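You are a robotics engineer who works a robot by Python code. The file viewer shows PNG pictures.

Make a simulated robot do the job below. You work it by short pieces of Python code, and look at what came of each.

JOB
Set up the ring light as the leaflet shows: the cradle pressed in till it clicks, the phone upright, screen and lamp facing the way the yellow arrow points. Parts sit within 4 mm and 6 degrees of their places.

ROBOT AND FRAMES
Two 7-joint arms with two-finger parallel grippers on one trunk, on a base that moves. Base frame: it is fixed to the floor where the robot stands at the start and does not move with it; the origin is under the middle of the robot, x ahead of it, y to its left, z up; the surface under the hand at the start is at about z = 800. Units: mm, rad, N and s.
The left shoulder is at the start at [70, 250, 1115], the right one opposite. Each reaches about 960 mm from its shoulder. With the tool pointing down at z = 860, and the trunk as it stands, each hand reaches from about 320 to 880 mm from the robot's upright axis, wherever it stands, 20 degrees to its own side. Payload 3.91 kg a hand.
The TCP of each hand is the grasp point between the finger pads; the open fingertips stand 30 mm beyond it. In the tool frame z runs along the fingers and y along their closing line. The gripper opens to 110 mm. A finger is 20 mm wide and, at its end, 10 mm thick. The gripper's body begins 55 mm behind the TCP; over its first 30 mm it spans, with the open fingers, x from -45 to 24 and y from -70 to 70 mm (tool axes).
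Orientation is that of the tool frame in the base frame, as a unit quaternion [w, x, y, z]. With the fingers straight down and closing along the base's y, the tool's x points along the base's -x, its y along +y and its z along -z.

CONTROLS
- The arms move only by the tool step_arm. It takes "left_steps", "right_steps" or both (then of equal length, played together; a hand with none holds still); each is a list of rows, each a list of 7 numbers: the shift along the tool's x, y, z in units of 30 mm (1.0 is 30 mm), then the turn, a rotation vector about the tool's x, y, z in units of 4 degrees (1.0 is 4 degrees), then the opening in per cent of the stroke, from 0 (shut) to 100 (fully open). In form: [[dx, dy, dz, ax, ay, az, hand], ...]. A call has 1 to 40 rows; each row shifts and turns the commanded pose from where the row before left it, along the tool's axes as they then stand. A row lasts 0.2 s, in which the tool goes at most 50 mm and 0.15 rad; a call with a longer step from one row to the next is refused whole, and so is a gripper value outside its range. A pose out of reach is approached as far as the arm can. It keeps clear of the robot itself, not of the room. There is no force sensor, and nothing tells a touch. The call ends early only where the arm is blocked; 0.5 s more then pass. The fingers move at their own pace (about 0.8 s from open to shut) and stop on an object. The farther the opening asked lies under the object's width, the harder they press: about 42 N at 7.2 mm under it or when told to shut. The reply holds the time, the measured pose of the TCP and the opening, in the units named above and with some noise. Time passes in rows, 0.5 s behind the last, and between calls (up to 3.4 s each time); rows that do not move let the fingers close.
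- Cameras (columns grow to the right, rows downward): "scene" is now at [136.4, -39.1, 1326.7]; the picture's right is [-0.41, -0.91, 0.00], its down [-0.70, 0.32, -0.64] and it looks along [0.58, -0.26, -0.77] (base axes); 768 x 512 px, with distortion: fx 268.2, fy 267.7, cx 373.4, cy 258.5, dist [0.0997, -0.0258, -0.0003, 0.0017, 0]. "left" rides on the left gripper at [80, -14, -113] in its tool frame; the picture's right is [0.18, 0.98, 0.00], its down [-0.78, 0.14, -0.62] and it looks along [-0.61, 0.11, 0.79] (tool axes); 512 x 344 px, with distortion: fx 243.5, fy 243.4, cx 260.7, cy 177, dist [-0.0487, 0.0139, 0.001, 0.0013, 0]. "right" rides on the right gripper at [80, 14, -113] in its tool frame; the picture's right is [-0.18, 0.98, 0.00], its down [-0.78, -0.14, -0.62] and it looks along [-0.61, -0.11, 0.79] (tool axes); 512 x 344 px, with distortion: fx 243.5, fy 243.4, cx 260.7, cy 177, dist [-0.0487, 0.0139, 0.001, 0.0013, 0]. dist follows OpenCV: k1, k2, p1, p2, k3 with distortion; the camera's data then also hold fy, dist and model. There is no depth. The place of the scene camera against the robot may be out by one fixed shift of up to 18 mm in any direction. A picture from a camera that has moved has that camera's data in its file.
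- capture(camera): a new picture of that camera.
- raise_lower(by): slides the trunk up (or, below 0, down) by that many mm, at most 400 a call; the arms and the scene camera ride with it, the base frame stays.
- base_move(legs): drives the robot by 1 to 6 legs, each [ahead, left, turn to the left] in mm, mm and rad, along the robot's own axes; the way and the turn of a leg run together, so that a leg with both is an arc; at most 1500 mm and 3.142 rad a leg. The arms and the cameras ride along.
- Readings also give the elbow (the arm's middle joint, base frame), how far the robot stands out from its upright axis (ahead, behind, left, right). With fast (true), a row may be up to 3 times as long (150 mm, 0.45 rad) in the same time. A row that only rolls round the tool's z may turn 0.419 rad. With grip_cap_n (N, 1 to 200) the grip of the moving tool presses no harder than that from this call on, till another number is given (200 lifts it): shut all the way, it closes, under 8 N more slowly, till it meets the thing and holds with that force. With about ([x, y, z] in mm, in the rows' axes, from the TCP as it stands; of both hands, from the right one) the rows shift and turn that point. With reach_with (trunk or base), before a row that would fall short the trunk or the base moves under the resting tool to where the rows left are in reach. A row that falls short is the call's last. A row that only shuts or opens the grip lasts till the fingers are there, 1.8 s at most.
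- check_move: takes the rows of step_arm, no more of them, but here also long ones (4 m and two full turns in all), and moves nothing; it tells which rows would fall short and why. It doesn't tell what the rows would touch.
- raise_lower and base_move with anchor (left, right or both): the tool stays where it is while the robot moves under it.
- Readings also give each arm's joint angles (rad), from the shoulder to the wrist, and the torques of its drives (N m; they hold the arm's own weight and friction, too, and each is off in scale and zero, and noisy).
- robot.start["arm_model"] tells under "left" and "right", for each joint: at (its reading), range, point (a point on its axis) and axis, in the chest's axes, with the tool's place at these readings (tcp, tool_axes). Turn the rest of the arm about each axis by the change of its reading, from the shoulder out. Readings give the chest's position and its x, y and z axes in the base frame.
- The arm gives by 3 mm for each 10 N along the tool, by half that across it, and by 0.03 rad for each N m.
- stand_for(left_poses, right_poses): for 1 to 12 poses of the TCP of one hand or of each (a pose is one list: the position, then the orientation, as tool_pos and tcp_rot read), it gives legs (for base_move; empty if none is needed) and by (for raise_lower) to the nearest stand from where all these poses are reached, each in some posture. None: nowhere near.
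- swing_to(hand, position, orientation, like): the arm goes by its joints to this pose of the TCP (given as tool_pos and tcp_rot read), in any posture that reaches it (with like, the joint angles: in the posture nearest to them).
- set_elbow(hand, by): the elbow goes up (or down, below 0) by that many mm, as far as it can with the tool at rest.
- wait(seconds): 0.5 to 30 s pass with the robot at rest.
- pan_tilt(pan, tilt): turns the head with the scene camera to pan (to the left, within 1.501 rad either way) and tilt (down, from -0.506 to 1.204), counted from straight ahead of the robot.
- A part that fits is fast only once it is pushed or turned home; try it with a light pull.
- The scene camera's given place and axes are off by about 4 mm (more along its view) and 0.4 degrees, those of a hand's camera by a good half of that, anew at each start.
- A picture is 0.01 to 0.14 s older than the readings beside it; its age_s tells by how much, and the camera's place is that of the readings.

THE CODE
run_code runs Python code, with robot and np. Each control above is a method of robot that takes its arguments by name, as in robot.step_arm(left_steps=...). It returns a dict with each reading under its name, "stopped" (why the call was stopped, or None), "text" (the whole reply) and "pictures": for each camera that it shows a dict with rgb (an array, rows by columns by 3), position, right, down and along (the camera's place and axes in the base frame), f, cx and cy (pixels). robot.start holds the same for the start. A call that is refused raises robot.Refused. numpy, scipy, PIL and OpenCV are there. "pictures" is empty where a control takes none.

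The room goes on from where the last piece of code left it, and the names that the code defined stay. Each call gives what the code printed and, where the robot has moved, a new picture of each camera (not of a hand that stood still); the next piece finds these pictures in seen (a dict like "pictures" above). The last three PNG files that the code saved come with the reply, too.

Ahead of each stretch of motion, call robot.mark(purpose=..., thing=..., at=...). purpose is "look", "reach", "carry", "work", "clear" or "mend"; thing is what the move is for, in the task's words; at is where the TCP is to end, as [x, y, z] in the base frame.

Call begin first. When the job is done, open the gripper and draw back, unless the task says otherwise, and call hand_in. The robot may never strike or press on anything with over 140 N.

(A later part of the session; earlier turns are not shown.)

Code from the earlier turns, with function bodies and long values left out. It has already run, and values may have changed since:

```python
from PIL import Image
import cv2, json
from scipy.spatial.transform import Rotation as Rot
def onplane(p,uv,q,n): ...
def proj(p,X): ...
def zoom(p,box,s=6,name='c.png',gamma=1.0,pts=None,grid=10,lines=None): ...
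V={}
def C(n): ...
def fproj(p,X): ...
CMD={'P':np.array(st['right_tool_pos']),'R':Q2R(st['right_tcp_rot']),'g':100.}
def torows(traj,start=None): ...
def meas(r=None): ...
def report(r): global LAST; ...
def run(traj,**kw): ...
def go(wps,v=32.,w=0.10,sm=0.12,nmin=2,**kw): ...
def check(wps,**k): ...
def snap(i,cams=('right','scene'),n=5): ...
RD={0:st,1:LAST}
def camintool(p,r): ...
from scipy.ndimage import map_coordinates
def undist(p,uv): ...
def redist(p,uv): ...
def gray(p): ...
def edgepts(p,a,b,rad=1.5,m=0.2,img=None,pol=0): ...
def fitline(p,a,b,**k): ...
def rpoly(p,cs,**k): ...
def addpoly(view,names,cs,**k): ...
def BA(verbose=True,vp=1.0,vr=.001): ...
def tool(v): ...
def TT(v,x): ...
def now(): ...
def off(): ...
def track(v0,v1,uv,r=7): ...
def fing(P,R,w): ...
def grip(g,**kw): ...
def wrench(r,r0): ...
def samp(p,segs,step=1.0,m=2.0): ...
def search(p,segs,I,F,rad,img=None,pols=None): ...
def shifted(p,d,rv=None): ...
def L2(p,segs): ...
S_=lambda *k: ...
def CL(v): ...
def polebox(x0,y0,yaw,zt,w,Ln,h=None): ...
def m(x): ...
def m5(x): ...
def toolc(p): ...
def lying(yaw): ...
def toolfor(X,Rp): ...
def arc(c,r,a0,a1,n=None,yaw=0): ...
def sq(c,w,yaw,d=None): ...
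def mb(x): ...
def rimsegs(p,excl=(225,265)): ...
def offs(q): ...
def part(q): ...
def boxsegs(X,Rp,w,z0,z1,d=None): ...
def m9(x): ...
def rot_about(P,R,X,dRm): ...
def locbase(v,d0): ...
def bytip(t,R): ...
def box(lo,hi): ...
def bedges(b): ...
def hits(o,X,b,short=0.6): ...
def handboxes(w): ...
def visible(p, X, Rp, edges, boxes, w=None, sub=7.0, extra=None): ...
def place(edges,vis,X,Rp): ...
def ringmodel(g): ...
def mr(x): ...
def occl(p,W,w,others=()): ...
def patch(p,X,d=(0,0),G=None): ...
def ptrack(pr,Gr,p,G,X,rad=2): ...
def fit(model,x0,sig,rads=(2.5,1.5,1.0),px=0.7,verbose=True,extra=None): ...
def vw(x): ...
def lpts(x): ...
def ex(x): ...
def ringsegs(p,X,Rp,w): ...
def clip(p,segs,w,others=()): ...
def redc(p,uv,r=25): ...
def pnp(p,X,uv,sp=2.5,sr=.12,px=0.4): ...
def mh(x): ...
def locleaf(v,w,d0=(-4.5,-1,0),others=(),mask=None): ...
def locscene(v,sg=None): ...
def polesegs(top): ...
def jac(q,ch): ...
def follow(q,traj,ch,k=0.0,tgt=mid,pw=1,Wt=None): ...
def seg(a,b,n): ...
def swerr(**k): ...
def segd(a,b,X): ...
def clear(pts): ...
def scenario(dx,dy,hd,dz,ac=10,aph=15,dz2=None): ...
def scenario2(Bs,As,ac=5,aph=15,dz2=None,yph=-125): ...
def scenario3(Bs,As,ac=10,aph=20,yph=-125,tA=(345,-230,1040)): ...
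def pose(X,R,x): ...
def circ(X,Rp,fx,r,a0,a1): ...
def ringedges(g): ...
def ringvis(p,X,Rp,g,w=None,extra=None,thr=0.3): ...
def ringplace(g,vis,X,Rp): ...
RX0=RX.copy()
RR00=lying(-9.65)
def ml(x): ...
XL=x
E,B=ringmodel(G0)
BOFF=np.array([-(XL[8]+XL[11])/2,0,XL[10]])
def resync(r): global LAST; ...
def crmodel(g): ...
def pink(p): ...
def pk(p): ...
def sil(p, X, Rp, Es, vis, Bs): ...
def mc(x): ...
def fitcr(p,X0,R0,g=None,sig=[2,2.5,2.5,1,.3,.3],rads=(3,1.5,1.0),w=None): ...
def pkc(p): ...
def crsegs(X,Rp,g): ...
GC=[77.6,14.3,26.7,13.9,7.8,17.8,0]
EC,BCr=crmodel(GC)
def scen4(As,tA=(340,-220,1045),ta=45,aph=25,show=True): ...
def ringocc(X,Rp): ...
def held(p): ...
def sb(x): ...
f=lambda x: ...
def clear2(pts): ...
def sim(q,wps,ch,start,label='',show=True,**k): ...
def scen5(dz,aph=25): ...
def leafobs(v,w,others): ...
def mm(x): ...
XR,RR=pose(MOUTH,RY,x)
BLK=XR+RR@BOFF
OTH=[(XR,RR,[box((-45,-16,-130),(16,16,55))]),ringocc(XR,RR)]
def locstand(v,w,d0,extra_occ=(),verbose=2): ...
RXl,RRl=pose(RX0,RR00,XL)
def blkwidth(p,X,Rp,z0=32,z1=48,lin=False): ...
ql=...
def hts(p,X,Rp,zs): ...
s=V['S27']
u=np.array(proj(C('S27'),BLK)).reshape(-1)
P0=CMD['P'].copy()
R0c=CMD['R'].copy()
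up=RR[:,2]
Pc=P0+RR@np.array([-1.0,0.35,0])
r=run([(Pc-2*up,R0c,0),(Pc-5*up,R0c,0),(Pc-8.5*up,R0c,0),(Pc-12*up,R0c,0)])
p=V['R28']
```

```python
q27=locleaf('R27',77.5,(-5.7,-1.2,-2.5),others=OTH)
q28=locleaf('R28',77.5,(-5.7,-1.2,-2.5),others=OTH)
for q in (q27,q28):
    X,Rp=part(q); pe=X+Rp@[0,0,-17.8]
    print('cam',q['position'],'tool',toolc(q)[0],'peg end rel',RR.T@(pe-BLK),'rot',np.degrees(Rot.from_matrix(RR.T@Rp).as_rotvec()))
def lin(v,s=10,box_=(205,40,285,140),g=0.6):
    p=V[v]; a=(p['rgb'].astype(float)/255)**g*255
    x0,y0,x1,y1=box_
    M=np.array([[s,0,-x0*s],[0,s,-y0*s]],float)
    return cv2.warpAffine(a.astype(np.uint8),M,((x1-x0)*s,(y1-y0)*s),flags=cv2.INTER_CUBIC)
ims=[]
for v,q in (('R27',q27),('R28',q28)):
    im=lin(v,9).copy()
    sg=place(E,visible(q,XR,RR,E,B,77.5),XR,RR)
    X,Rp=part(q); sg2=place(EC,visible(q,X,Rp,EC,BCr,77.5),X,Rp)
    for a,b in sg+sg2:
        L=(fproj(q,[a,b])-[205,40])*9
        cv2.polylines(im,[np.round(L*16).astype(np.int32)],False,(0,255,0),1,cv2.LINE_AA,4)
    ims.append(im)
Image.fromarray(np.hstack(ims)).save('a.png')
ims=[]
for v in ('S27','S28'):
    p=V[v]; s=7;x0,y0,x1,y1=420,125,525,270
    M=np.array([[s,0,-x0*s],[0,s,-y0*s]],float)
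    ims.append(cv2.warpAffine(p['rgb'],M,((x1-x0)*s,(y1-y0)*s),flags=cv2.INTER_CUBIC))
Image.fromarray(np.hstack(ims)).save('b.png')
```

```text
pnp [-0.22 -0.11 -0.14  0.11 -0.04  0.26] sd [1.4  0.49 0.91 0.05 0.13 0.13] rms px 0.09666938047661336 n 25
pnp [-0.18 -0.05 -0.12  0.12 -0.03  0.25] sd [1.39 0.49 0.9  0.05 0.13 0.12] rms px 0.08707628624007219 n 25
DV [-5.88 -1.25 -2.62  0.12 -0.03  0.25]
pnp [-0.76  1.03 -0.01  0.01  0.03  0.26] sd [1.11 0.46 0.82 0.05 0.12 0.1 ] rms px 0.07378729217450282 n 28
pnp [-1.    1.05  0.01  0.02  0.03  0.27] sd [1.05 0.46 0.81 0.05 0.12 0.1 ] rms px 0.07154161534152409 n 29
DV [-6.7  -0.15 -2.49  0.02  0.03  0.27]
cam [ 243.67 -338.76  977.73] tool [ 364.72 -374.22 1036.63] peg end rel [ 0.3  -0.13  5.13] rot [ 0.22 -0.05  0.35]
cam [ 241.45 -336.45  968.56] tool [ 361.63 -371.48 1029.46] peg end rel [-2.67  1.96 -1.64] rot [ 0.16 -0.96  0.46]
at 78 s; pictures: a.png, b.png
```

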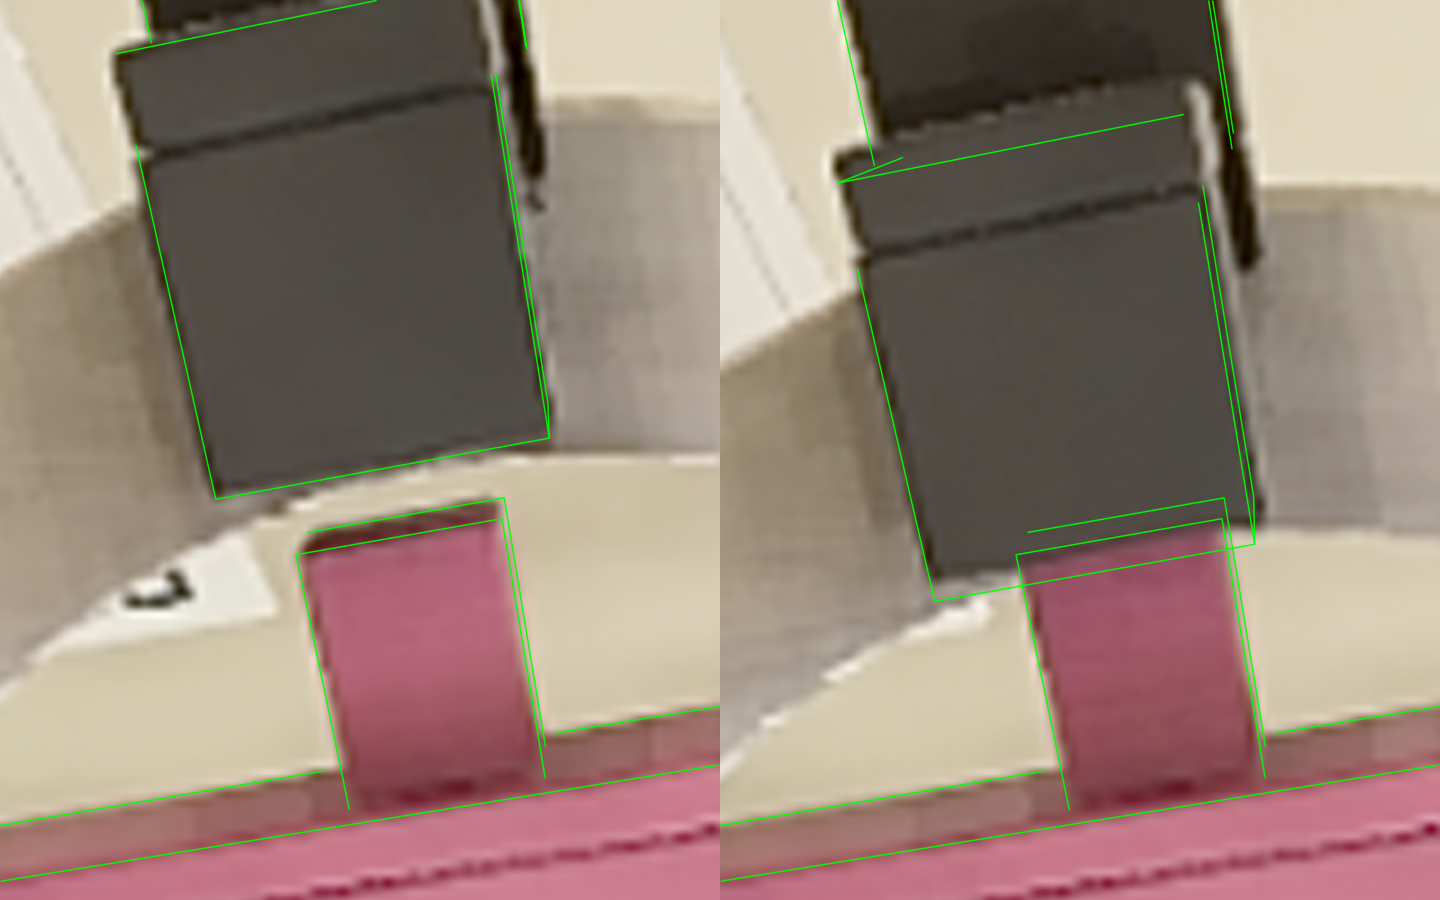

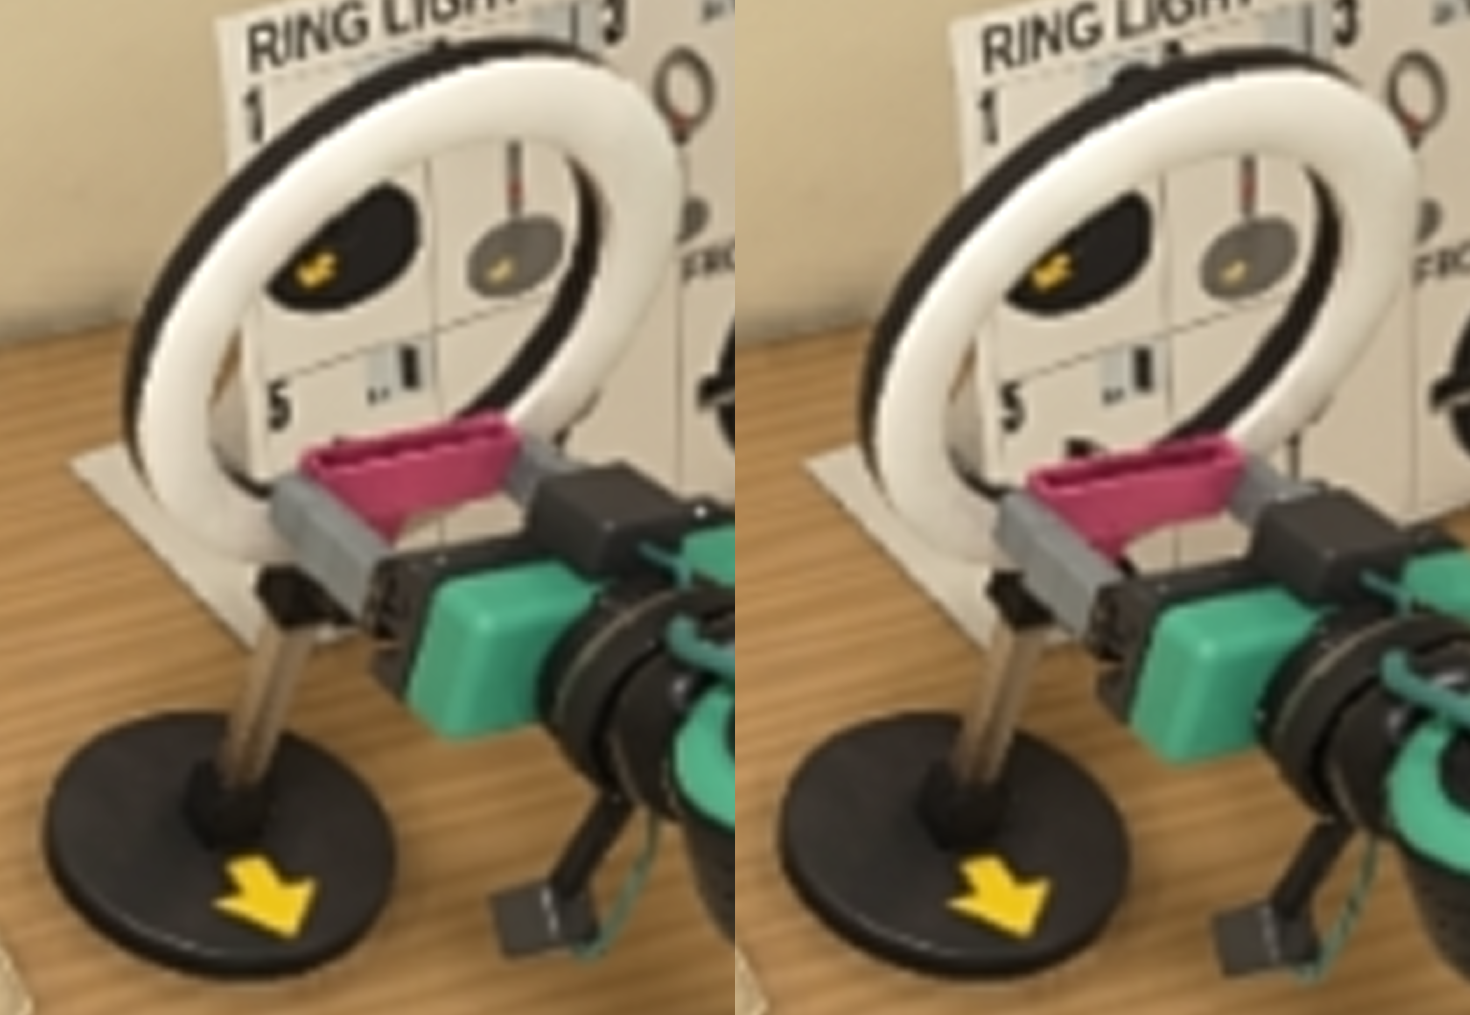

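```python
def rcirc(r,x,a0,a1,n=None):
    n=n or max(2,int(abs(a1-a0)/6)); a=np.radians(np.linspace(a0,a1,n+1)); da=abs(a[1]-a[0]); r2=r*(1+da*da/12)
    P=np.c_[0*a+x,r2*np.sin(a),128.65+r2*np.cos(a)]; return list(zip(P[:-1],P[1:]))
def W_(sg,X,R): return [(X+R@a,X+R@b) for a,b in sg]
# scene: differential via dense alignment of the upper ring
s27=locscene('S27'); s28=locscene('S28')
sgS=rcirc(97,-11,-20,110)+rcirc(71.5,-11,-10,100)
zoom(s27,(425,125,525,225),9,'a.png',1,lines=[fproj(s27,list(s)) for s in W_(sgS,XR,RR)])
sgH=rcirc(97,-11,192,235)+rcirc(97,-11,125,168)+rcirc(71.5,-11,193,215)+rcirc(71.5,-11,145,167)
zoom(q27,(140,0,400,200),5,'b.png',1,lines=[fproj(q27,list(s)) for s in W_(sgH,XR,RR)])
```

```text
x [-1.04 -1.21  0.79] 
sd [1.01 0.68 1.38]
x [-1.13 -1.05  0.86] 
sd [1.03 0.7  1.4 ]
at 78 s; pictures: a.png, b.png
```

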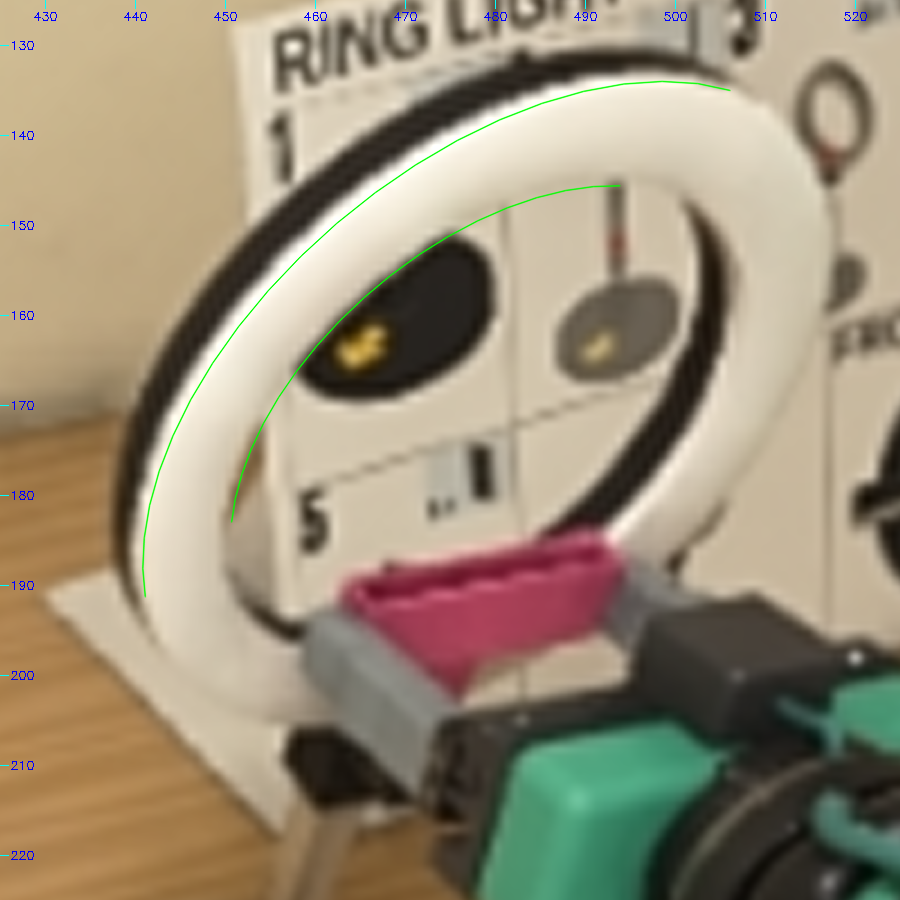

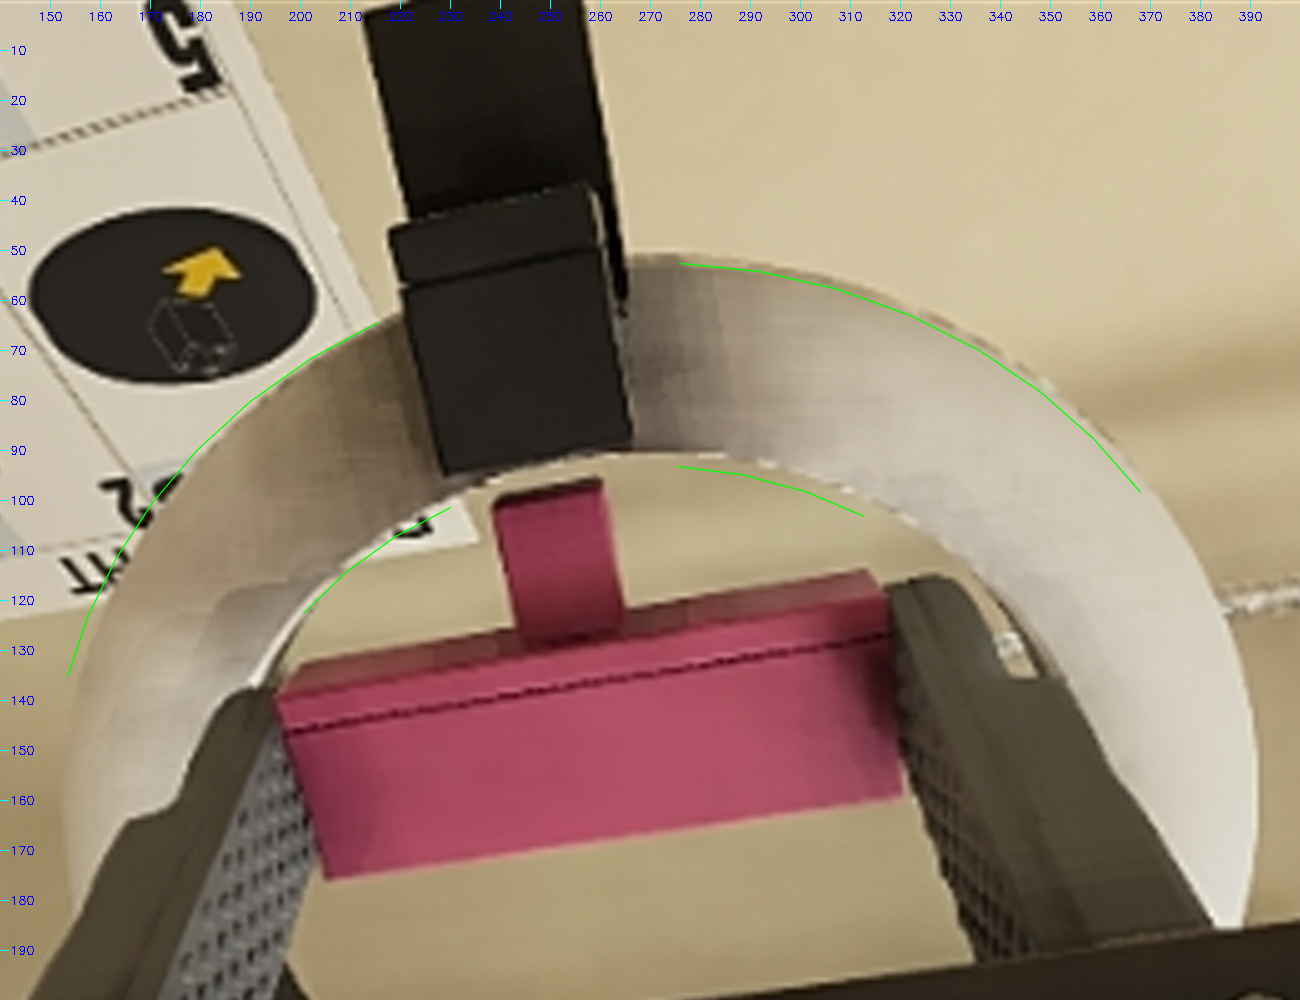

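```python
def adapt(p,segs,rad=2.0,img=None,pols=None):
    # snap each 3D segment onto the picture edge (keeping its depth)
    out=[]
    for j,(a,b) in enumerate(segs):
        I,F=samp(p,[(a,b)],m=0.7); e,n,w=search(p,[(a,b)],I,F,rad,img,None if pols is None else [pols[j]])
        if (w>0).sum()<2: out.append(None); continue
        c=fproj(p,a+(b-a)*F[:,None]); d=((e-c)*n).sum(1)
        if len(F)>8: k=np.polyfit(F,d,1,w=w+1e-6)
        else: k=np.array([0,np.average(d,weights=w+1e-9)])
        ends=[]
        for X,f_ in ((a,0),(b,1)):
            u=fproj(p,X)[0]+n.mean(0)*np.polyval(k,f_); ends.append(onplane(p,u,X,p['along']))
        out.append(tuple(ends))
    return [o for o in out if o is not None]
def loc(sg,X,R): return [(R.T@(a-X),R.T@(b-X)) for a,b in sg]
aS=loc(adapt(s27,W_(rcirc(97,-5,-20,110,12),XR,RR),1.5)+adapt(s27,W_(rcirc(72,0,-50,-140,8),XR,RR),1.5),XR,RR)
f3=lambda *a:np.array(a,float)
blk=[(f3(-41.97,-10.78,31),f3(-41.97,-10.78,49)),(f3(-41.97,10.78,31),f3(-41.97,10.78,49)),(f3(-41.97,-10,50.29),f3(-41.97,-6,50.29)),(f3(-41.97,8,50.29),f3(-41.97,10.5,50.29)),(f3(-41.97,-10.78,24.34),f3(-41.97,10.78,24.34)),
     (f3(-12.96,-12.96,2),f3(-12.96,-12.96,18)),(f3(-12.96,12.96,2),f3(-12.96,12.96,26)),(f3(-12.96,-12,0),f3(-12.96,12,0))]
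aH=loc(adapt(q27,W_(blk[:7],XR,RR),1.5)+adapt(q27,W_(rcirc(97.5,-11,195,235,5)+rcirc(73.5,-11,145,167,3),XR,RR),2.0),XR,RR)
zoom(s27,(425,125,525,225),7,'a.png',1,lines=[fproj(s27,list(s)) for s in W_(aS,XR,RR)])
x=fit(lambda x:[(s27,W_(aS,*pose(XR,RR,x))),(q27,W_(aH,*pose(XR,RR,x)))],np.zeros(6),[3,3,0.5,2,2,2],rads=(1.5,1),px=.5,verbose=2)
x28=fit(lambda x:[(s28,W_(aS,*pose(XR,RR,x))),(q28,W_(aH,*pose(XR,RR,x)))],np.array([-1,0,0,0,-1.2,0.]),[3,3,0.5,2,2,2],rads=(2,1.5,1),px=.5,verbose=2)
X28,R28=pose(XR,RR,x28); B28=X28+R28@BOFF; print('block shift',RR.T@(B28-BLK))
zoom(q28,(140,0,400,200),5,'b.png',1,lines=[fproj(q28,list(s)) for s in W_(aH,X28,R28)])
zoom(s28,(425,125,525,225),7,'c.png',1,lines=[fproj(s28,list(s)) for s in W_(aS,X28,R28)])
X,Rp=part(q27); aC=loc(adapt(q27,crsegs(X,Rp,GC)[:7],1.5,pkc(q27)),X,Rp)
X,Rp=part(q28); xc=fit(lambda x:[(q28,W_(aC,*pose(X,Rp,x)),pkc(q28))],np.zeros(6),[.3,.2,1,.3,3,.3],rads=(1.5,1),px=.4,verbose=2)
Xc,Rc=pose(X,Rp,xc); print('peg end rel',R28.T@(Xc+Rc@[0,0,-17.8]-B28),np.degrees(Rot.from_matrix(R28.T@Rc).as_rotvec()))
```

```text
x [ 0.79 -0.09 -0.08 -0.05 -0.51 -0.04] 
sd [0.38 0.06 0.08 0.06 0.13 0.1 ]
  res [-0.28, -0.34, -0.39, -0.44, -0.36, -0.35, -0.35, -0.24, -0.23, -0.14, -0.11, -0.05, 0.28, -0.07, -0.07, -0.07, -0.07, -0.06, 0.05, -0.7]
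  res [-0.11, -0.01, -0.89, -0.95, 0.37, -0.06, 0.11, 0.19, 0.36, -0.01, -0.13, -0.39, 0.19, 0.29, 0.26]
x [-0.32  0.77 -0.48 -0.33 -1.86  0.54] 
sd [0.38 0.07 0.09 0.07 0.13 0.11]
  res [-0.65, -0.47, -0.42, -0.43, -0.4, -0.3, -0.19, -0.24, -0.15, -0.18, -0.1, 0.31, 0.18, 0.78, 0.33, 0.18, 0.08, 0.03, 0.08, 0.42]
  res [-0.18, 0.05, -0.72, 0.41, 0.36, -0.05, 0.1, 0.16, 0.14, 0.29, -0.11, 0.87, 0.08, -0.01, 0.88]
block shift [-1.94  0.73 -1.6 ]
x [ 0.1  -0.01  0.06  0.03  0.11 -0.03] 
sd [0.13 0.03 0.06 0.07 0.58 0.18]
  res [-0.0, 0.02, 0.01, -0.02, -0.02, -0.01, 0.01]
peg end rel [-0.65  1.23  0.05] [ 0.52  1.01 -0.12]
at 78 s; pictures: a.png, b.png, c.png
```

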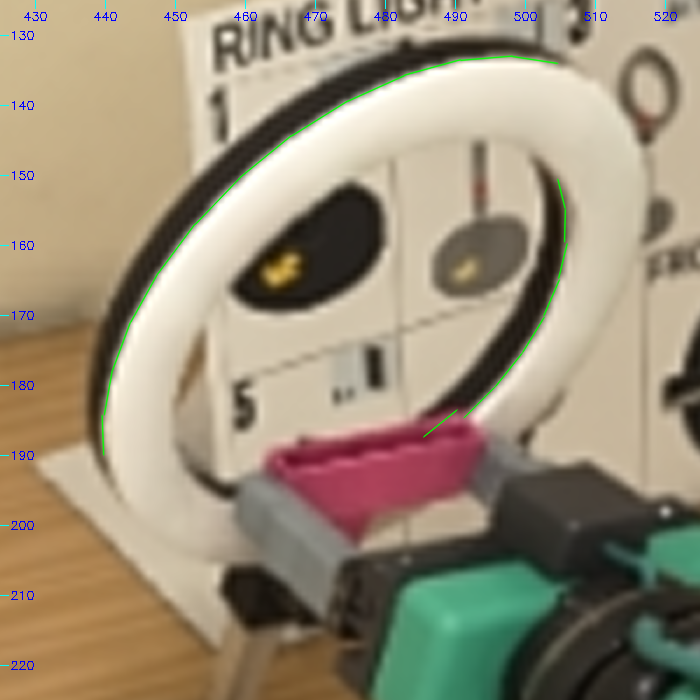

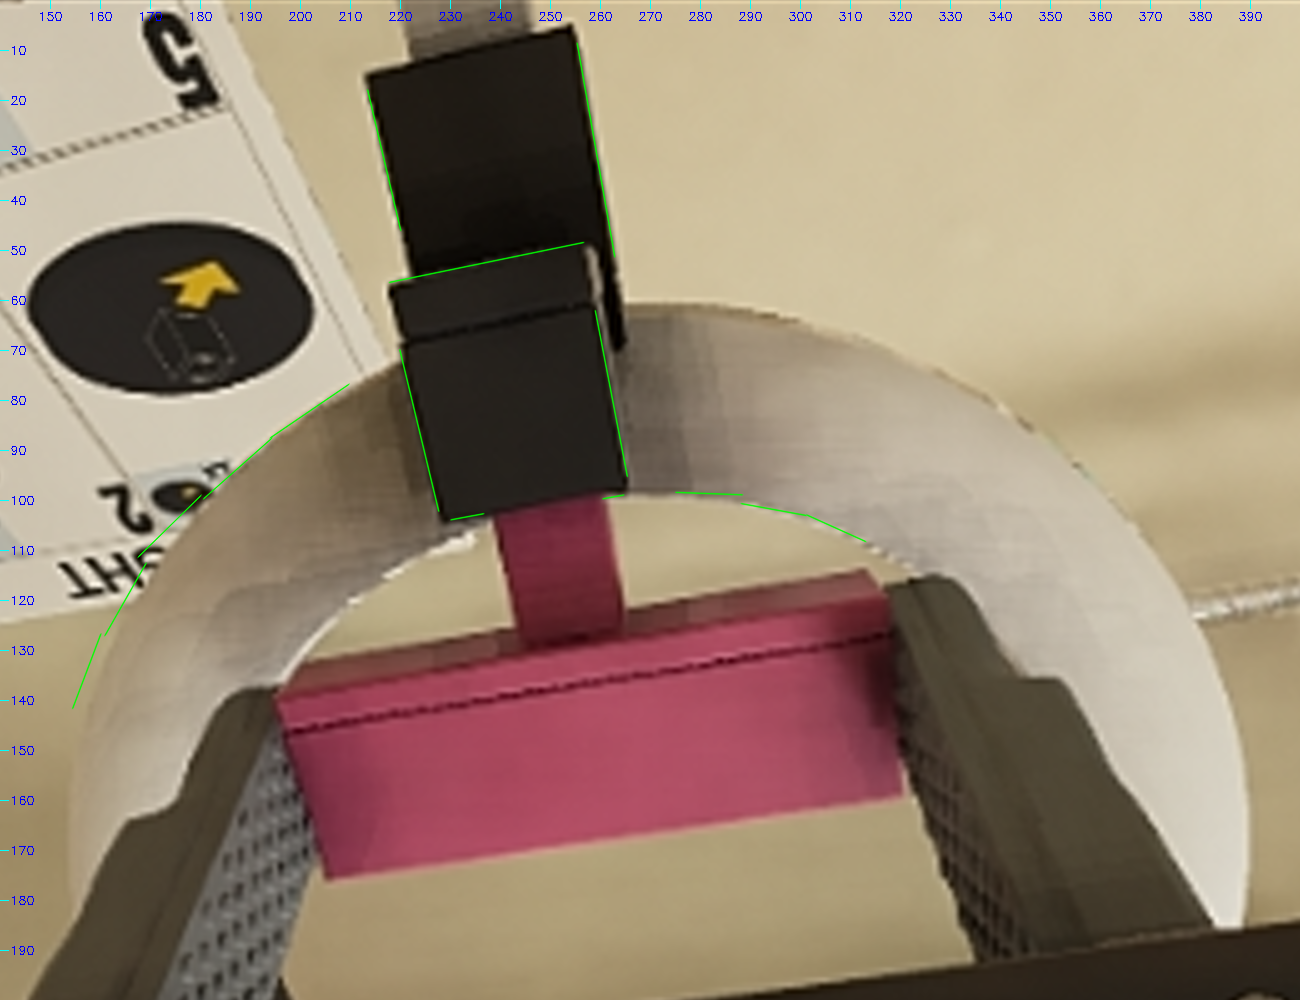

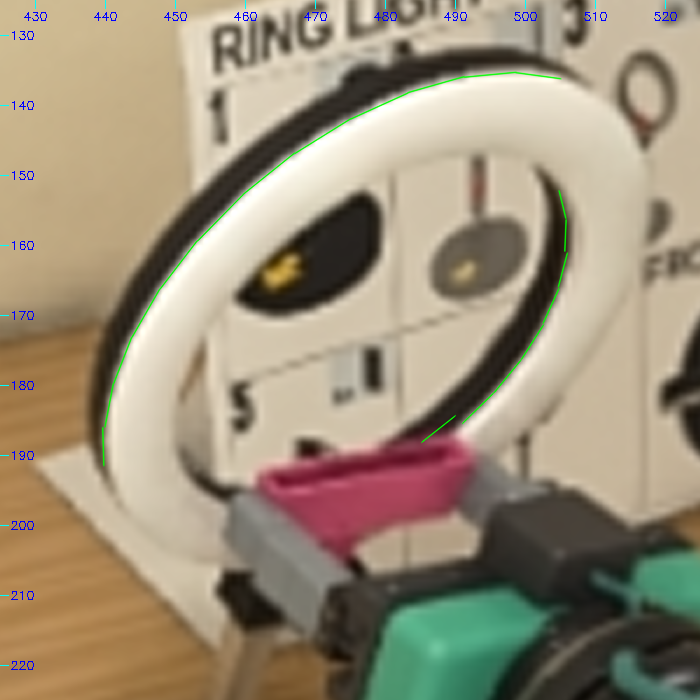

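```python
names=['R13','R14','R15','R16','R17','R18','R19','R20','R22','R23','R24','R25','R26']
ims=[]
for n in names:
    im=V[n]['rgb'].copy(); cv2.putText(im,n,(5,25),0,0.9,(255,0,0),2); ims.append(im)
while len(ims)%4: ims.append(ims[0]*0)
Image.fromarray(np.vstack([np.hstack(ims[i:i+4]) for i in range(0,len(ims),4)])).save('a.png')
```

```text
at 78 s; pictures: none, as the robot has not moved
```

View a.png

```text
The path a.png is not an absolute path, it should start with `/`. Maybe you meant /a.png?
```

```python
import os
print(os.getcwd(), [(n,V[n]['rgb'].shape) for n in names])
M_=np.vstack([np.hstack(ims[i:i+4]) for i in range(0,len(ims),4)])
Image.fromarray(M_).resize((1536,int(M_.shape[0]*0.75))).save('d.png')
```

```text
/workdir/runs/start0 [('R13', (344, 512, 3)), ('R14', (344, 512, 3)), ('R15', (344, 512, 3)), ('R16', (344, 512, 3)), ('R17', (344, 512, 3)), ('R18', (344, 512, 3)), ('R19', (344, 512, 3)), ('R20', (344, 512, 3)), ('R22', (344, 512, 3)), ('R23', (344, 512, 3)), ('R24', (344, 512, 3)), ('R25', (344, 512, 3)), ('R26', (344, 512, 3))]
at 78 s; pictures: d.png
```

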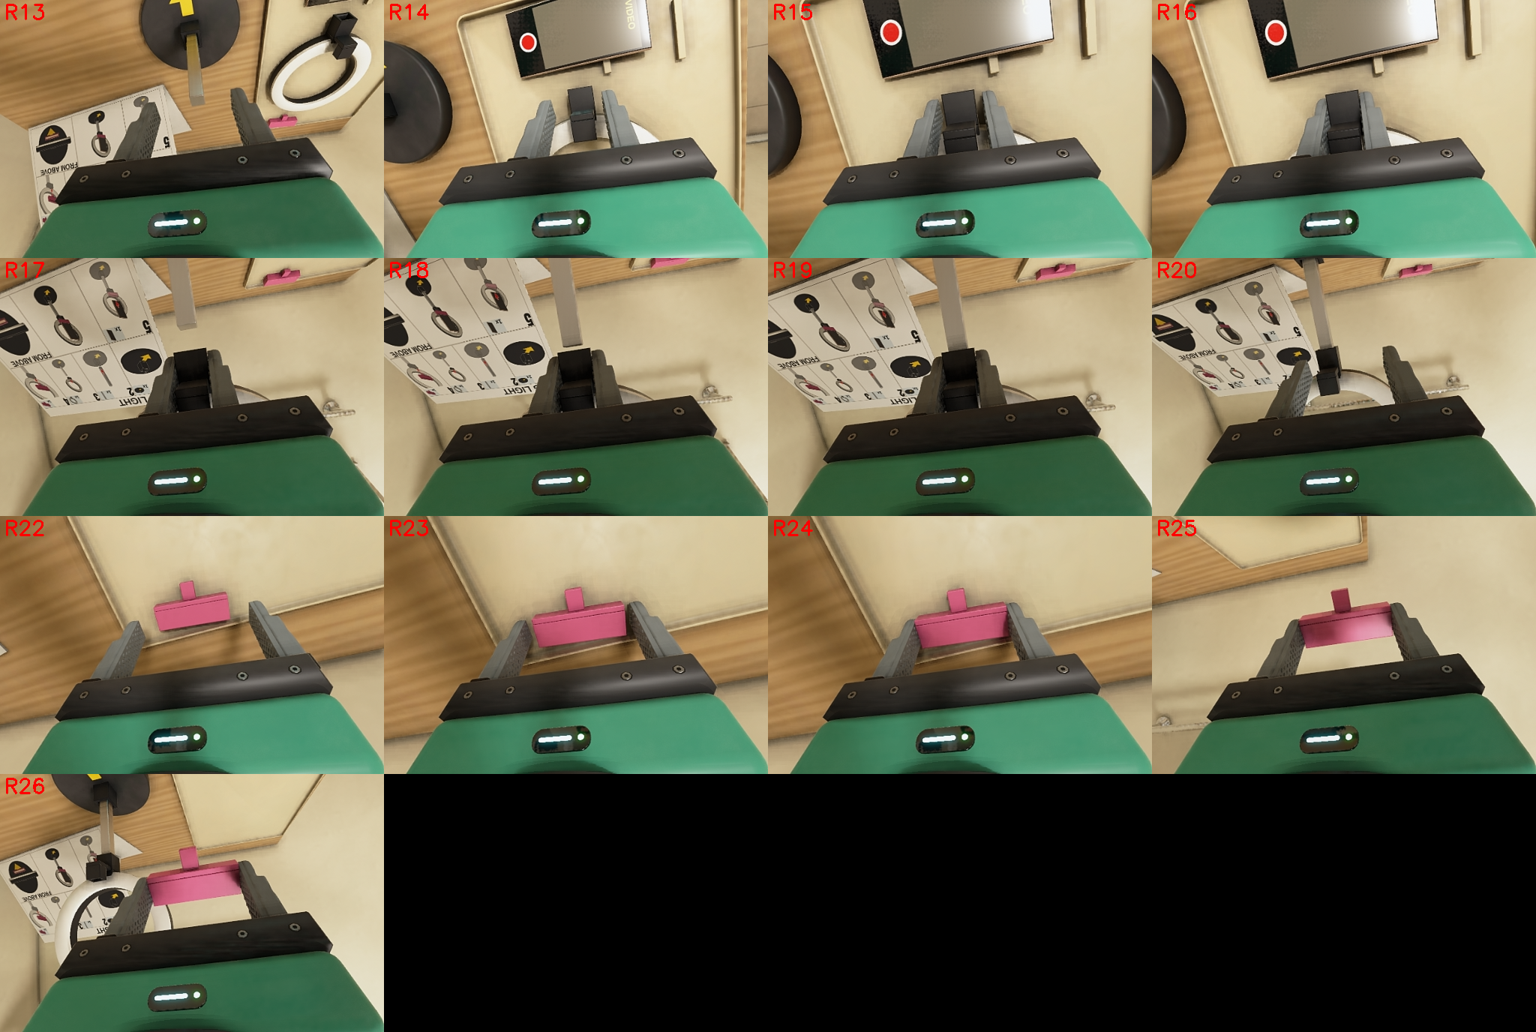

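```python
Pc2=Pc+RR@np.array([0.0,-1.2,0])
robot.mark(purpose='mend',thing='cradle',at=[float(x) for x in Pc2-4.2*up])
r=run([(Pc-6*up,R0c,0),((Pc+Pc2)/2-2*up,R0c,0),(Pc2-1.5*up,R0c,0),(Pc2-3*up,R0c,0),(Pc2-4.2*up,R0c,0)])
RD[29]=r; print(wrench(r,RD[27]))
snap(29)
def both(i,x0=np.zeros(6),w=77.5,d0=(-5.7,-1.2,-2.5)):
    q=locleaf('R%d'%i,w,d0,others=OTH); s=locscene('S%d'%i)
    x=fit(lambda x:[(s,W_(aS,*pose(XR,RR,x))),(q,W_(aH,*pose(XR,RR,x)))],x0,[3,3,0.5,2,2,2],rads=(2,1.5,1),px=.5,verbose=2)
    X_,R_=pose(XR,RR,x); B_=X_+R_@BOFF; print('block shift',RR.T@(B_-BLK))
    X,Rp=part(q); xc=fit(lambda x:[(q,W_(aC,*pose(X,Rp,x)),pkc(q))],np.zeros(6),[.3,.2,1,.3,3,.3],rads=(1.5,1),px=.4,verbose=2)
    Xc,Rc=pose(X,Rp,xc); print('peg end rel',R_.T@(Xc+Rc@[0,0,-17.8]-B_),np.degrees(Rot.from_matrix(R_.T@Rc).as_rotvec()))
    zoom(q,(190,30,330,170),7,'b.png',0.7,lines=[fproj(q,list(s_)) for s_ in W_(aH,X_,R_)])
    return q,s,x
q29,s29,x29=both(29)
```

```text
t 79.6 stopped None P [ 369.1 -373.2 1034.3] err [ 0.41  1.19 -0.72] roterr [-0.04 -0.05  0.15] w 77.5
 q [1.25, 1.63, -1.827, 2.166, -0.588, -0.791, 2.098] tau [7.76, 6.92, 8.28, 2.41, -0.89, -0.61, 0.04] elbow [-98.1, -513.5, 1245.1] chest [-156.1, 133.3, 1248.8]
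[ 1.63  0.62  2.13  0.    0.67 -0.29]
pnp [-0.63  0.84 -0.83 -0.01  0.01  0.28] sd [1.12 0.47 0.83 0.05 0.12 0.11] rms px 0.11617728441910773 n 28
pnp [-0.87  0.88 -0.83 -0.    0.01  0.3 ] sd [1.06 0.46 0.81 0.05 0.12 0.1 ] rms px 0.0971311500384614 n 29
DV [-6.57 -0.32 -3.33 -0.    0.01  0.3 ]
x [-1.04 -1.11  0.84] 
sd [1.01 0.69 1.38]
x [ 0.15  0.13 -0.42 -0.37 -0.12  0.33] 
sd [0.38 0.06 0.08 0.07 0.13 0.11]
  res [-0.4, -0.35, -0.24, -0.28, -0.24, -0.15, -0.22, -0.13, -0.01, 0.0, -0.06, 0.14, 0.47, 0.32, 0.31, 0.09, 0.13, 0.16, 0.15, 0.19]
  res [-0.15, 0.06, -0.79, 0.44, 0.15, -0.03, 0.06, 0.14, -0.09, 0.01, 0.23, 0.58, 0.1, -0.05, 0.82]
block shift [ 0.04  0.26 -0.5 ]
x [ 0.12 -0.02  0.05  0.02 -0.07 -0.05] 
sd [0.13 0.03 0.07 0.07 0.58 0.18]
  res [-0.01, -0.0, 0.01, -0.02, -0.01, -0.01, 0.04]
peg end rel [-1.61 -0.52  1.  ] [ 0.62 -0.05 -0.01]
at 80 s; pictures: scene, b.png
```

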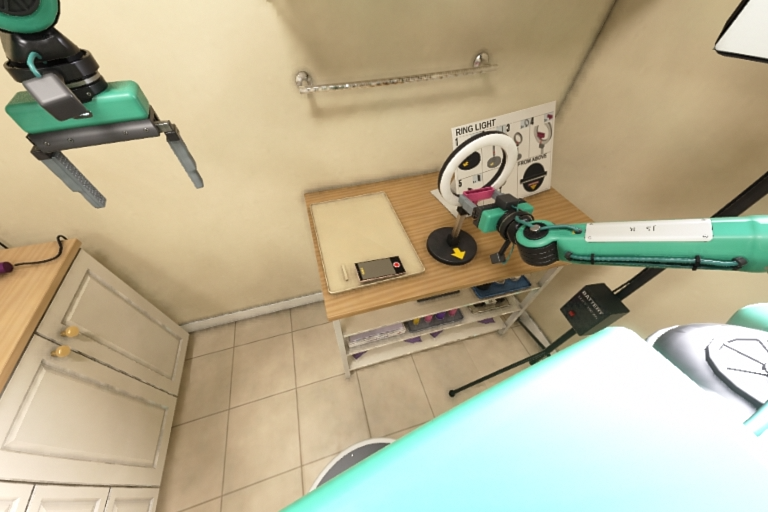

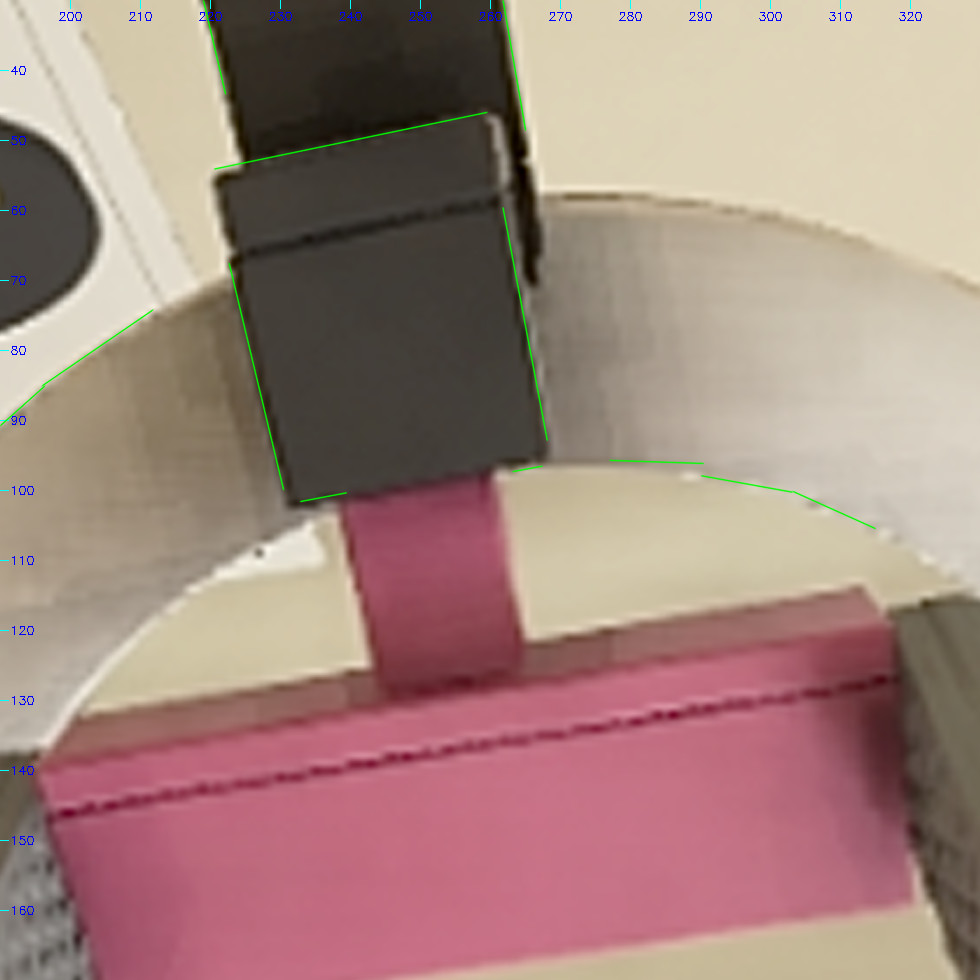

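```python
Pc3=Pc2+RR@np.array([0.55,0.25,0])
robot.mark(purpose='carry',thing='cradle',at=[float(x) for x in Pc3-23.4*up])
r=run([(Pc3-4.4*up,R0c,0),(Pc3-5.5*up,R0c,0),(Pc3-7.5*up,R0c,0),(Pc3-10*up,R0c,0)])
RD[30]=r; print(wrench(r,RD[29]))
snap(30)
q30,s30,x30=both(30)
```

```text
t 80.8 stopped None P [ 367.7 -371.6 1032.7] err [-1.58  2.55  3.47] roterr [-0.12 -0.85 -0.02] w 77.5
 q [1.241, 1.621, -1.834, 2.157, -0.616, -0.801, 2.121] tau [3.19, 5.9, 3.61, 1.32, 0.25, 0.4, 0.06] elbow [-93.6, -517.6, 1243.2] chest [-156.8, 134.3, 1249.8]
[-0.87  0.35 10.63 -0.01  0.12 -0.1 ]
pnp [-1.03 -0.04 -0.85  0.04  0.04  0.24] sd [1.12 0.46 0.84 0.05 0.12 0.11] rms px 0.12274289411488082 n 28
pnp [-1.05 -0.02 -0.79  0.04  0.05  0.25] sd [1.05 0.46 0.82 0.05 0.12 0.1 ] rms px 0.12099654063500426 n 29
DV [-6.75 -1.22 -3.29  0.04  0.05  0.25]
x [-1.15 -0.99  0.83] 
sd [1.02 0.69 1.39]
x [-0.18  0.68 -0.34  0.1  -1.42  0.29] 
sd [0.36 0.06 0.09 0.07 0.12 0.11]
  res [-0.42, -0.11, -0.01, -0.16, -0.08, 0.04, -0.01, 0.04, 0.0, -0.05, 0.02, 0.51, 0.41, 0.5, 0.4, 0.21, 0.11, 0.07, 0.08, -0.05]
  res [-0.05, -0.01, -0.06, 0.98, 0.02, 0.06, -0.01, -0.04, 0.14, 0.6, -0.08, 0.53, -0.27, -0.47, 0.25]
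block shift [-1.42  0.42 -1.2 ]
x [ 0.08 -0.01  0.05  0.02  0.14 -0.04] 
sd [0.13 0.03 0.06 0.07 0.58 0.18]
  res [-0.01, -0.01, 0.01, -0.02, -0.02, 0.01, 0.0]
peg end rel [-0.01  0.33 -0.29] [0.13 0.79 0.06]
at 81 s; pictures: scene, b.png
```

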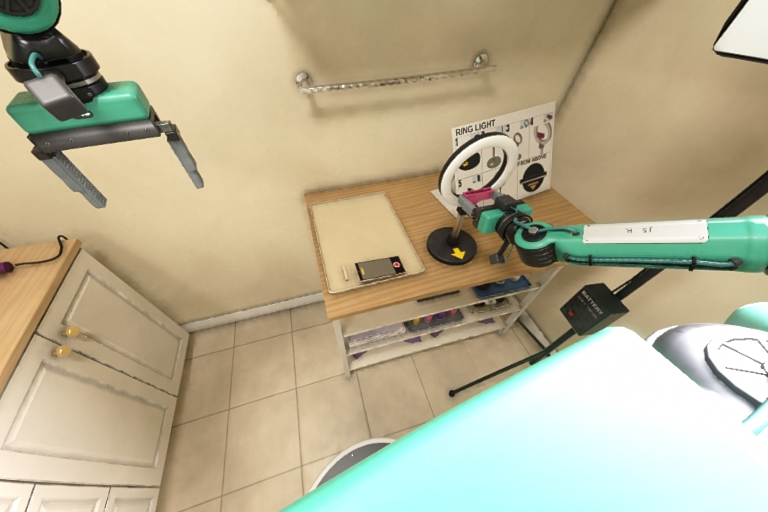

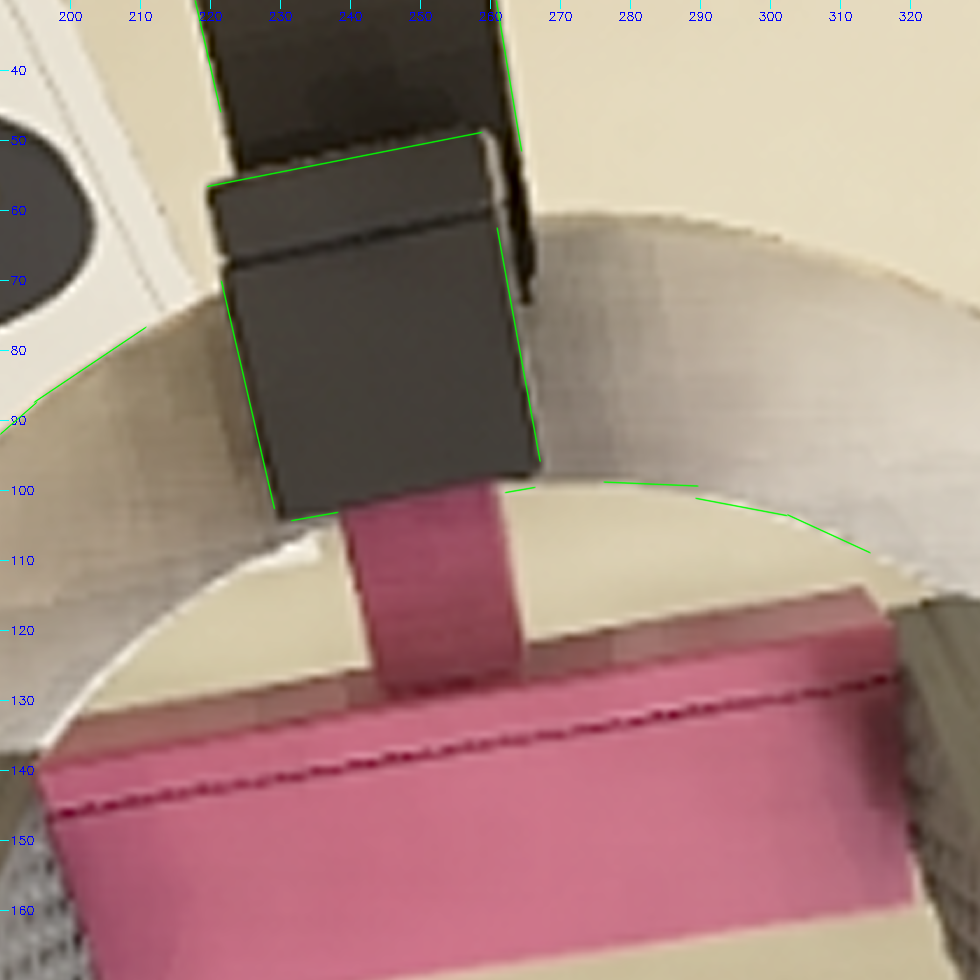

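```python
X,Rp=part(q27)
pl,pt,pw=17.8,7.8,13.9
def prof(v,ys=np.linspace(-4.5,4.5,19),zs=np.arange(-23,10,0.05),ch=None):
    Q=np.array([[X+Rp@[-pt/2,y,z] for y in ys] for z in zs]); u=fproj(q27,Q.reshape(-1,3))
    G=gray(V[v]) if ch is None else ch(V[v])
    return zs,map_coordinates(G,[u[:,1],u[:,0]],order=3).reshape(len(zs),len(ys)).mean(1)
Wd,Hh=1400,800; im=np.full((Hh,Wd,3),255,np.uint8)
cols={'R25':(0,0,0),'R27':(255,0,0),'R28':(0,160,0),'R29':(0,0,255),'R30':(200,0,200)}
for v,c in cols.items():
    zs,g=prof(v); d=np.gradient(g,zs)
    m=(zs>-19)&(zs<-13); k=np.argmax(d*m)
    print(v,'edge z',round(zs[k],2))
    pts=np.c_[(zs+23)/33*Wd,Hh-g/230*Hh]; cv2.polylines(im,[pts.astype(np.int32)],False,c,1,cv2.LINE_AA)
for z in range(-22,10,2): cv2.line(im,(int((z+23)/33*Wd),0),(int((z+23)/33*Wd),Hh),(220,220,220),1); cv2.putText(im,str(z),(int((z+23)/33*Wd),20),0,.5,(0,0,0))
Image.fromarray(im).save('e.png')
for q in (q27,q28,q29,q30):
    o=RR.T@(q['position']-BLK); print(o, 'elev',-o[2]/(-o[0]-8.2))
```

```text
R25 edge z -17.35
R27 edge z -17.5
R28 edge z -17.05
R29 edge z -17.4
R30 edge z -17.05
[-152.3    13.36  -20.82] elev 0.14447255070832607
[-154.87   15.13  -30.02] elev 0.2046623156216705
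[-154.3    13.18  -25.62] elev 0.17536582625491562
[-153.74   14.14  -29.4 ] elev 0.20199238329778482
at 81 s; pictures: e.png
```

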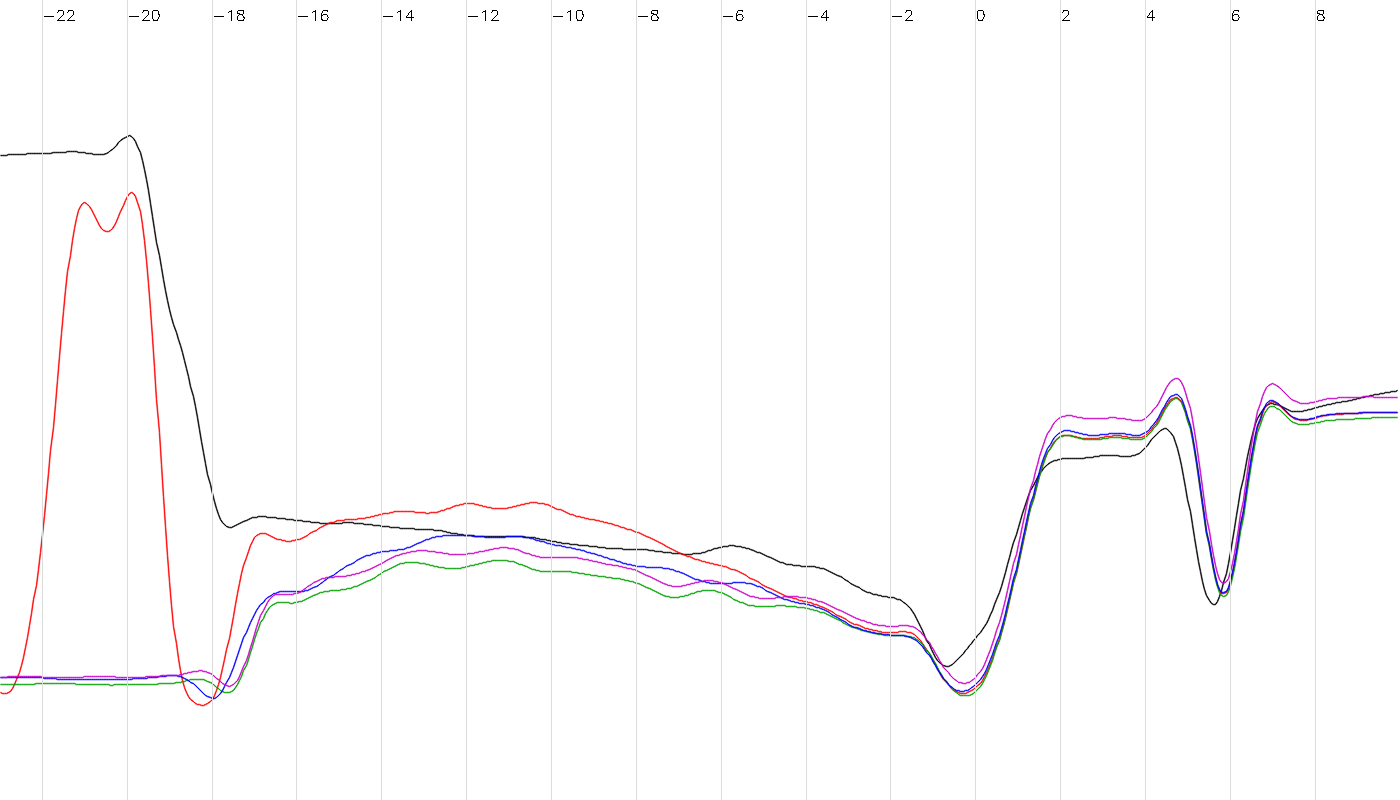

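```python
def Pr(dx,dy,dz): return Pc3+RR@np.array([dx,dy,dz])
robot.mark(purpose='mend',thing='cradle',at=[float(x) for x in Pr(-3.5,-0.3,-7.2)])
r=run([(Pr(0,-0.15,-8),R0c,0),(Pr(-0.4,-0.3,-6.9),R0c,0)]+[(Pr(-d,-0.3,-6.9),R0c,0) for d in (1.0,1.6,2.2,2.8)]+[(Pr(-3.5,-0.3,-7.2),R0c,0)])
RD[31]=r; print(wrench(r,RD[29]))
snap(31)
q31,s31,x31=both(31)
zs,g=prof('R31'); d=np.gradient(g,zs); print('edge',zs[np.argmax(d*((zs>-19)&(zs<-10)))])
```

```text
t 82.4 stopped None P [ 366.5 -374.9 1032.3] err [ 0.72 -1.    0.27] roterr [ 0.02 -0.38  0.22] w 77.5
 q [1.241, 1.632, -1.831, 2.166, -0.607, -0.796, 2.114] tau [5.99, 7.62, 6.63, 2.32, -0.51, -0.33, 0.05] elbow [-95.5, -516.8, 1247.2] chest [-156.3, 132.7, 1249.6]
[ 2.77  0.86  2.19 -0.06 -0.09 -0.22]
pnp [-0.58 -0.95 -0.53  0.02  0.01  0.38] sd [1.1  0.48 0.82 0.05 0.12 0.11] rms px 0.10484139281431579 n 29
pnp [-0.73 -0.93 -0.53  0.02  0.01  0.39] sd [1.1  0.48 0.82 0.05 0.12 0.11] rms px 0.10121180873745687 n 29
DV [-6.43 -2.13 -3.03  0.02  0.01  0.39]
x [-1.07 -1.09  0.75] 
sd [1.01 0.68 1.37]
x [-3.7  -0.31 -1.02  0.49  3.1   0.79] 
sd [0.44 0.07 0.09 0.08 0.17 0.14]
  res [-0.1, -0.05, 0.28, 0.6, 0.19, 0.07, -0.35, -0.67, -0.84, -1.07, 0.92, 0.92, 0.35, 0.07, -0.67, -1.1, -1.13, 0.14, 0.82, -1.2]
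  res [-0.31, 0.34, 1.12, 0.78, -0.39, 0.11, -0.08, -0.31, -0.31, 0.36, 0.39, 1.23, 0.14, 0.21, 0.78]
block shift [-0.93 -1.19  0.74]
x [ 0.15 -0.02  0.07  0.03  0.1  -0.07] 
sd [0.13 0.03 0.06 0.07 0.59 0.18]
  res [-0.0, -0.02, 0.0, 0.02, -0.03, -0.0, 0.03]
peg end rel [-2.43  0.5  -2.46] [-0.23 -3.36 -0.42]
edge -17.39999999999992
at 82 s; pictures: scene, b.png
```

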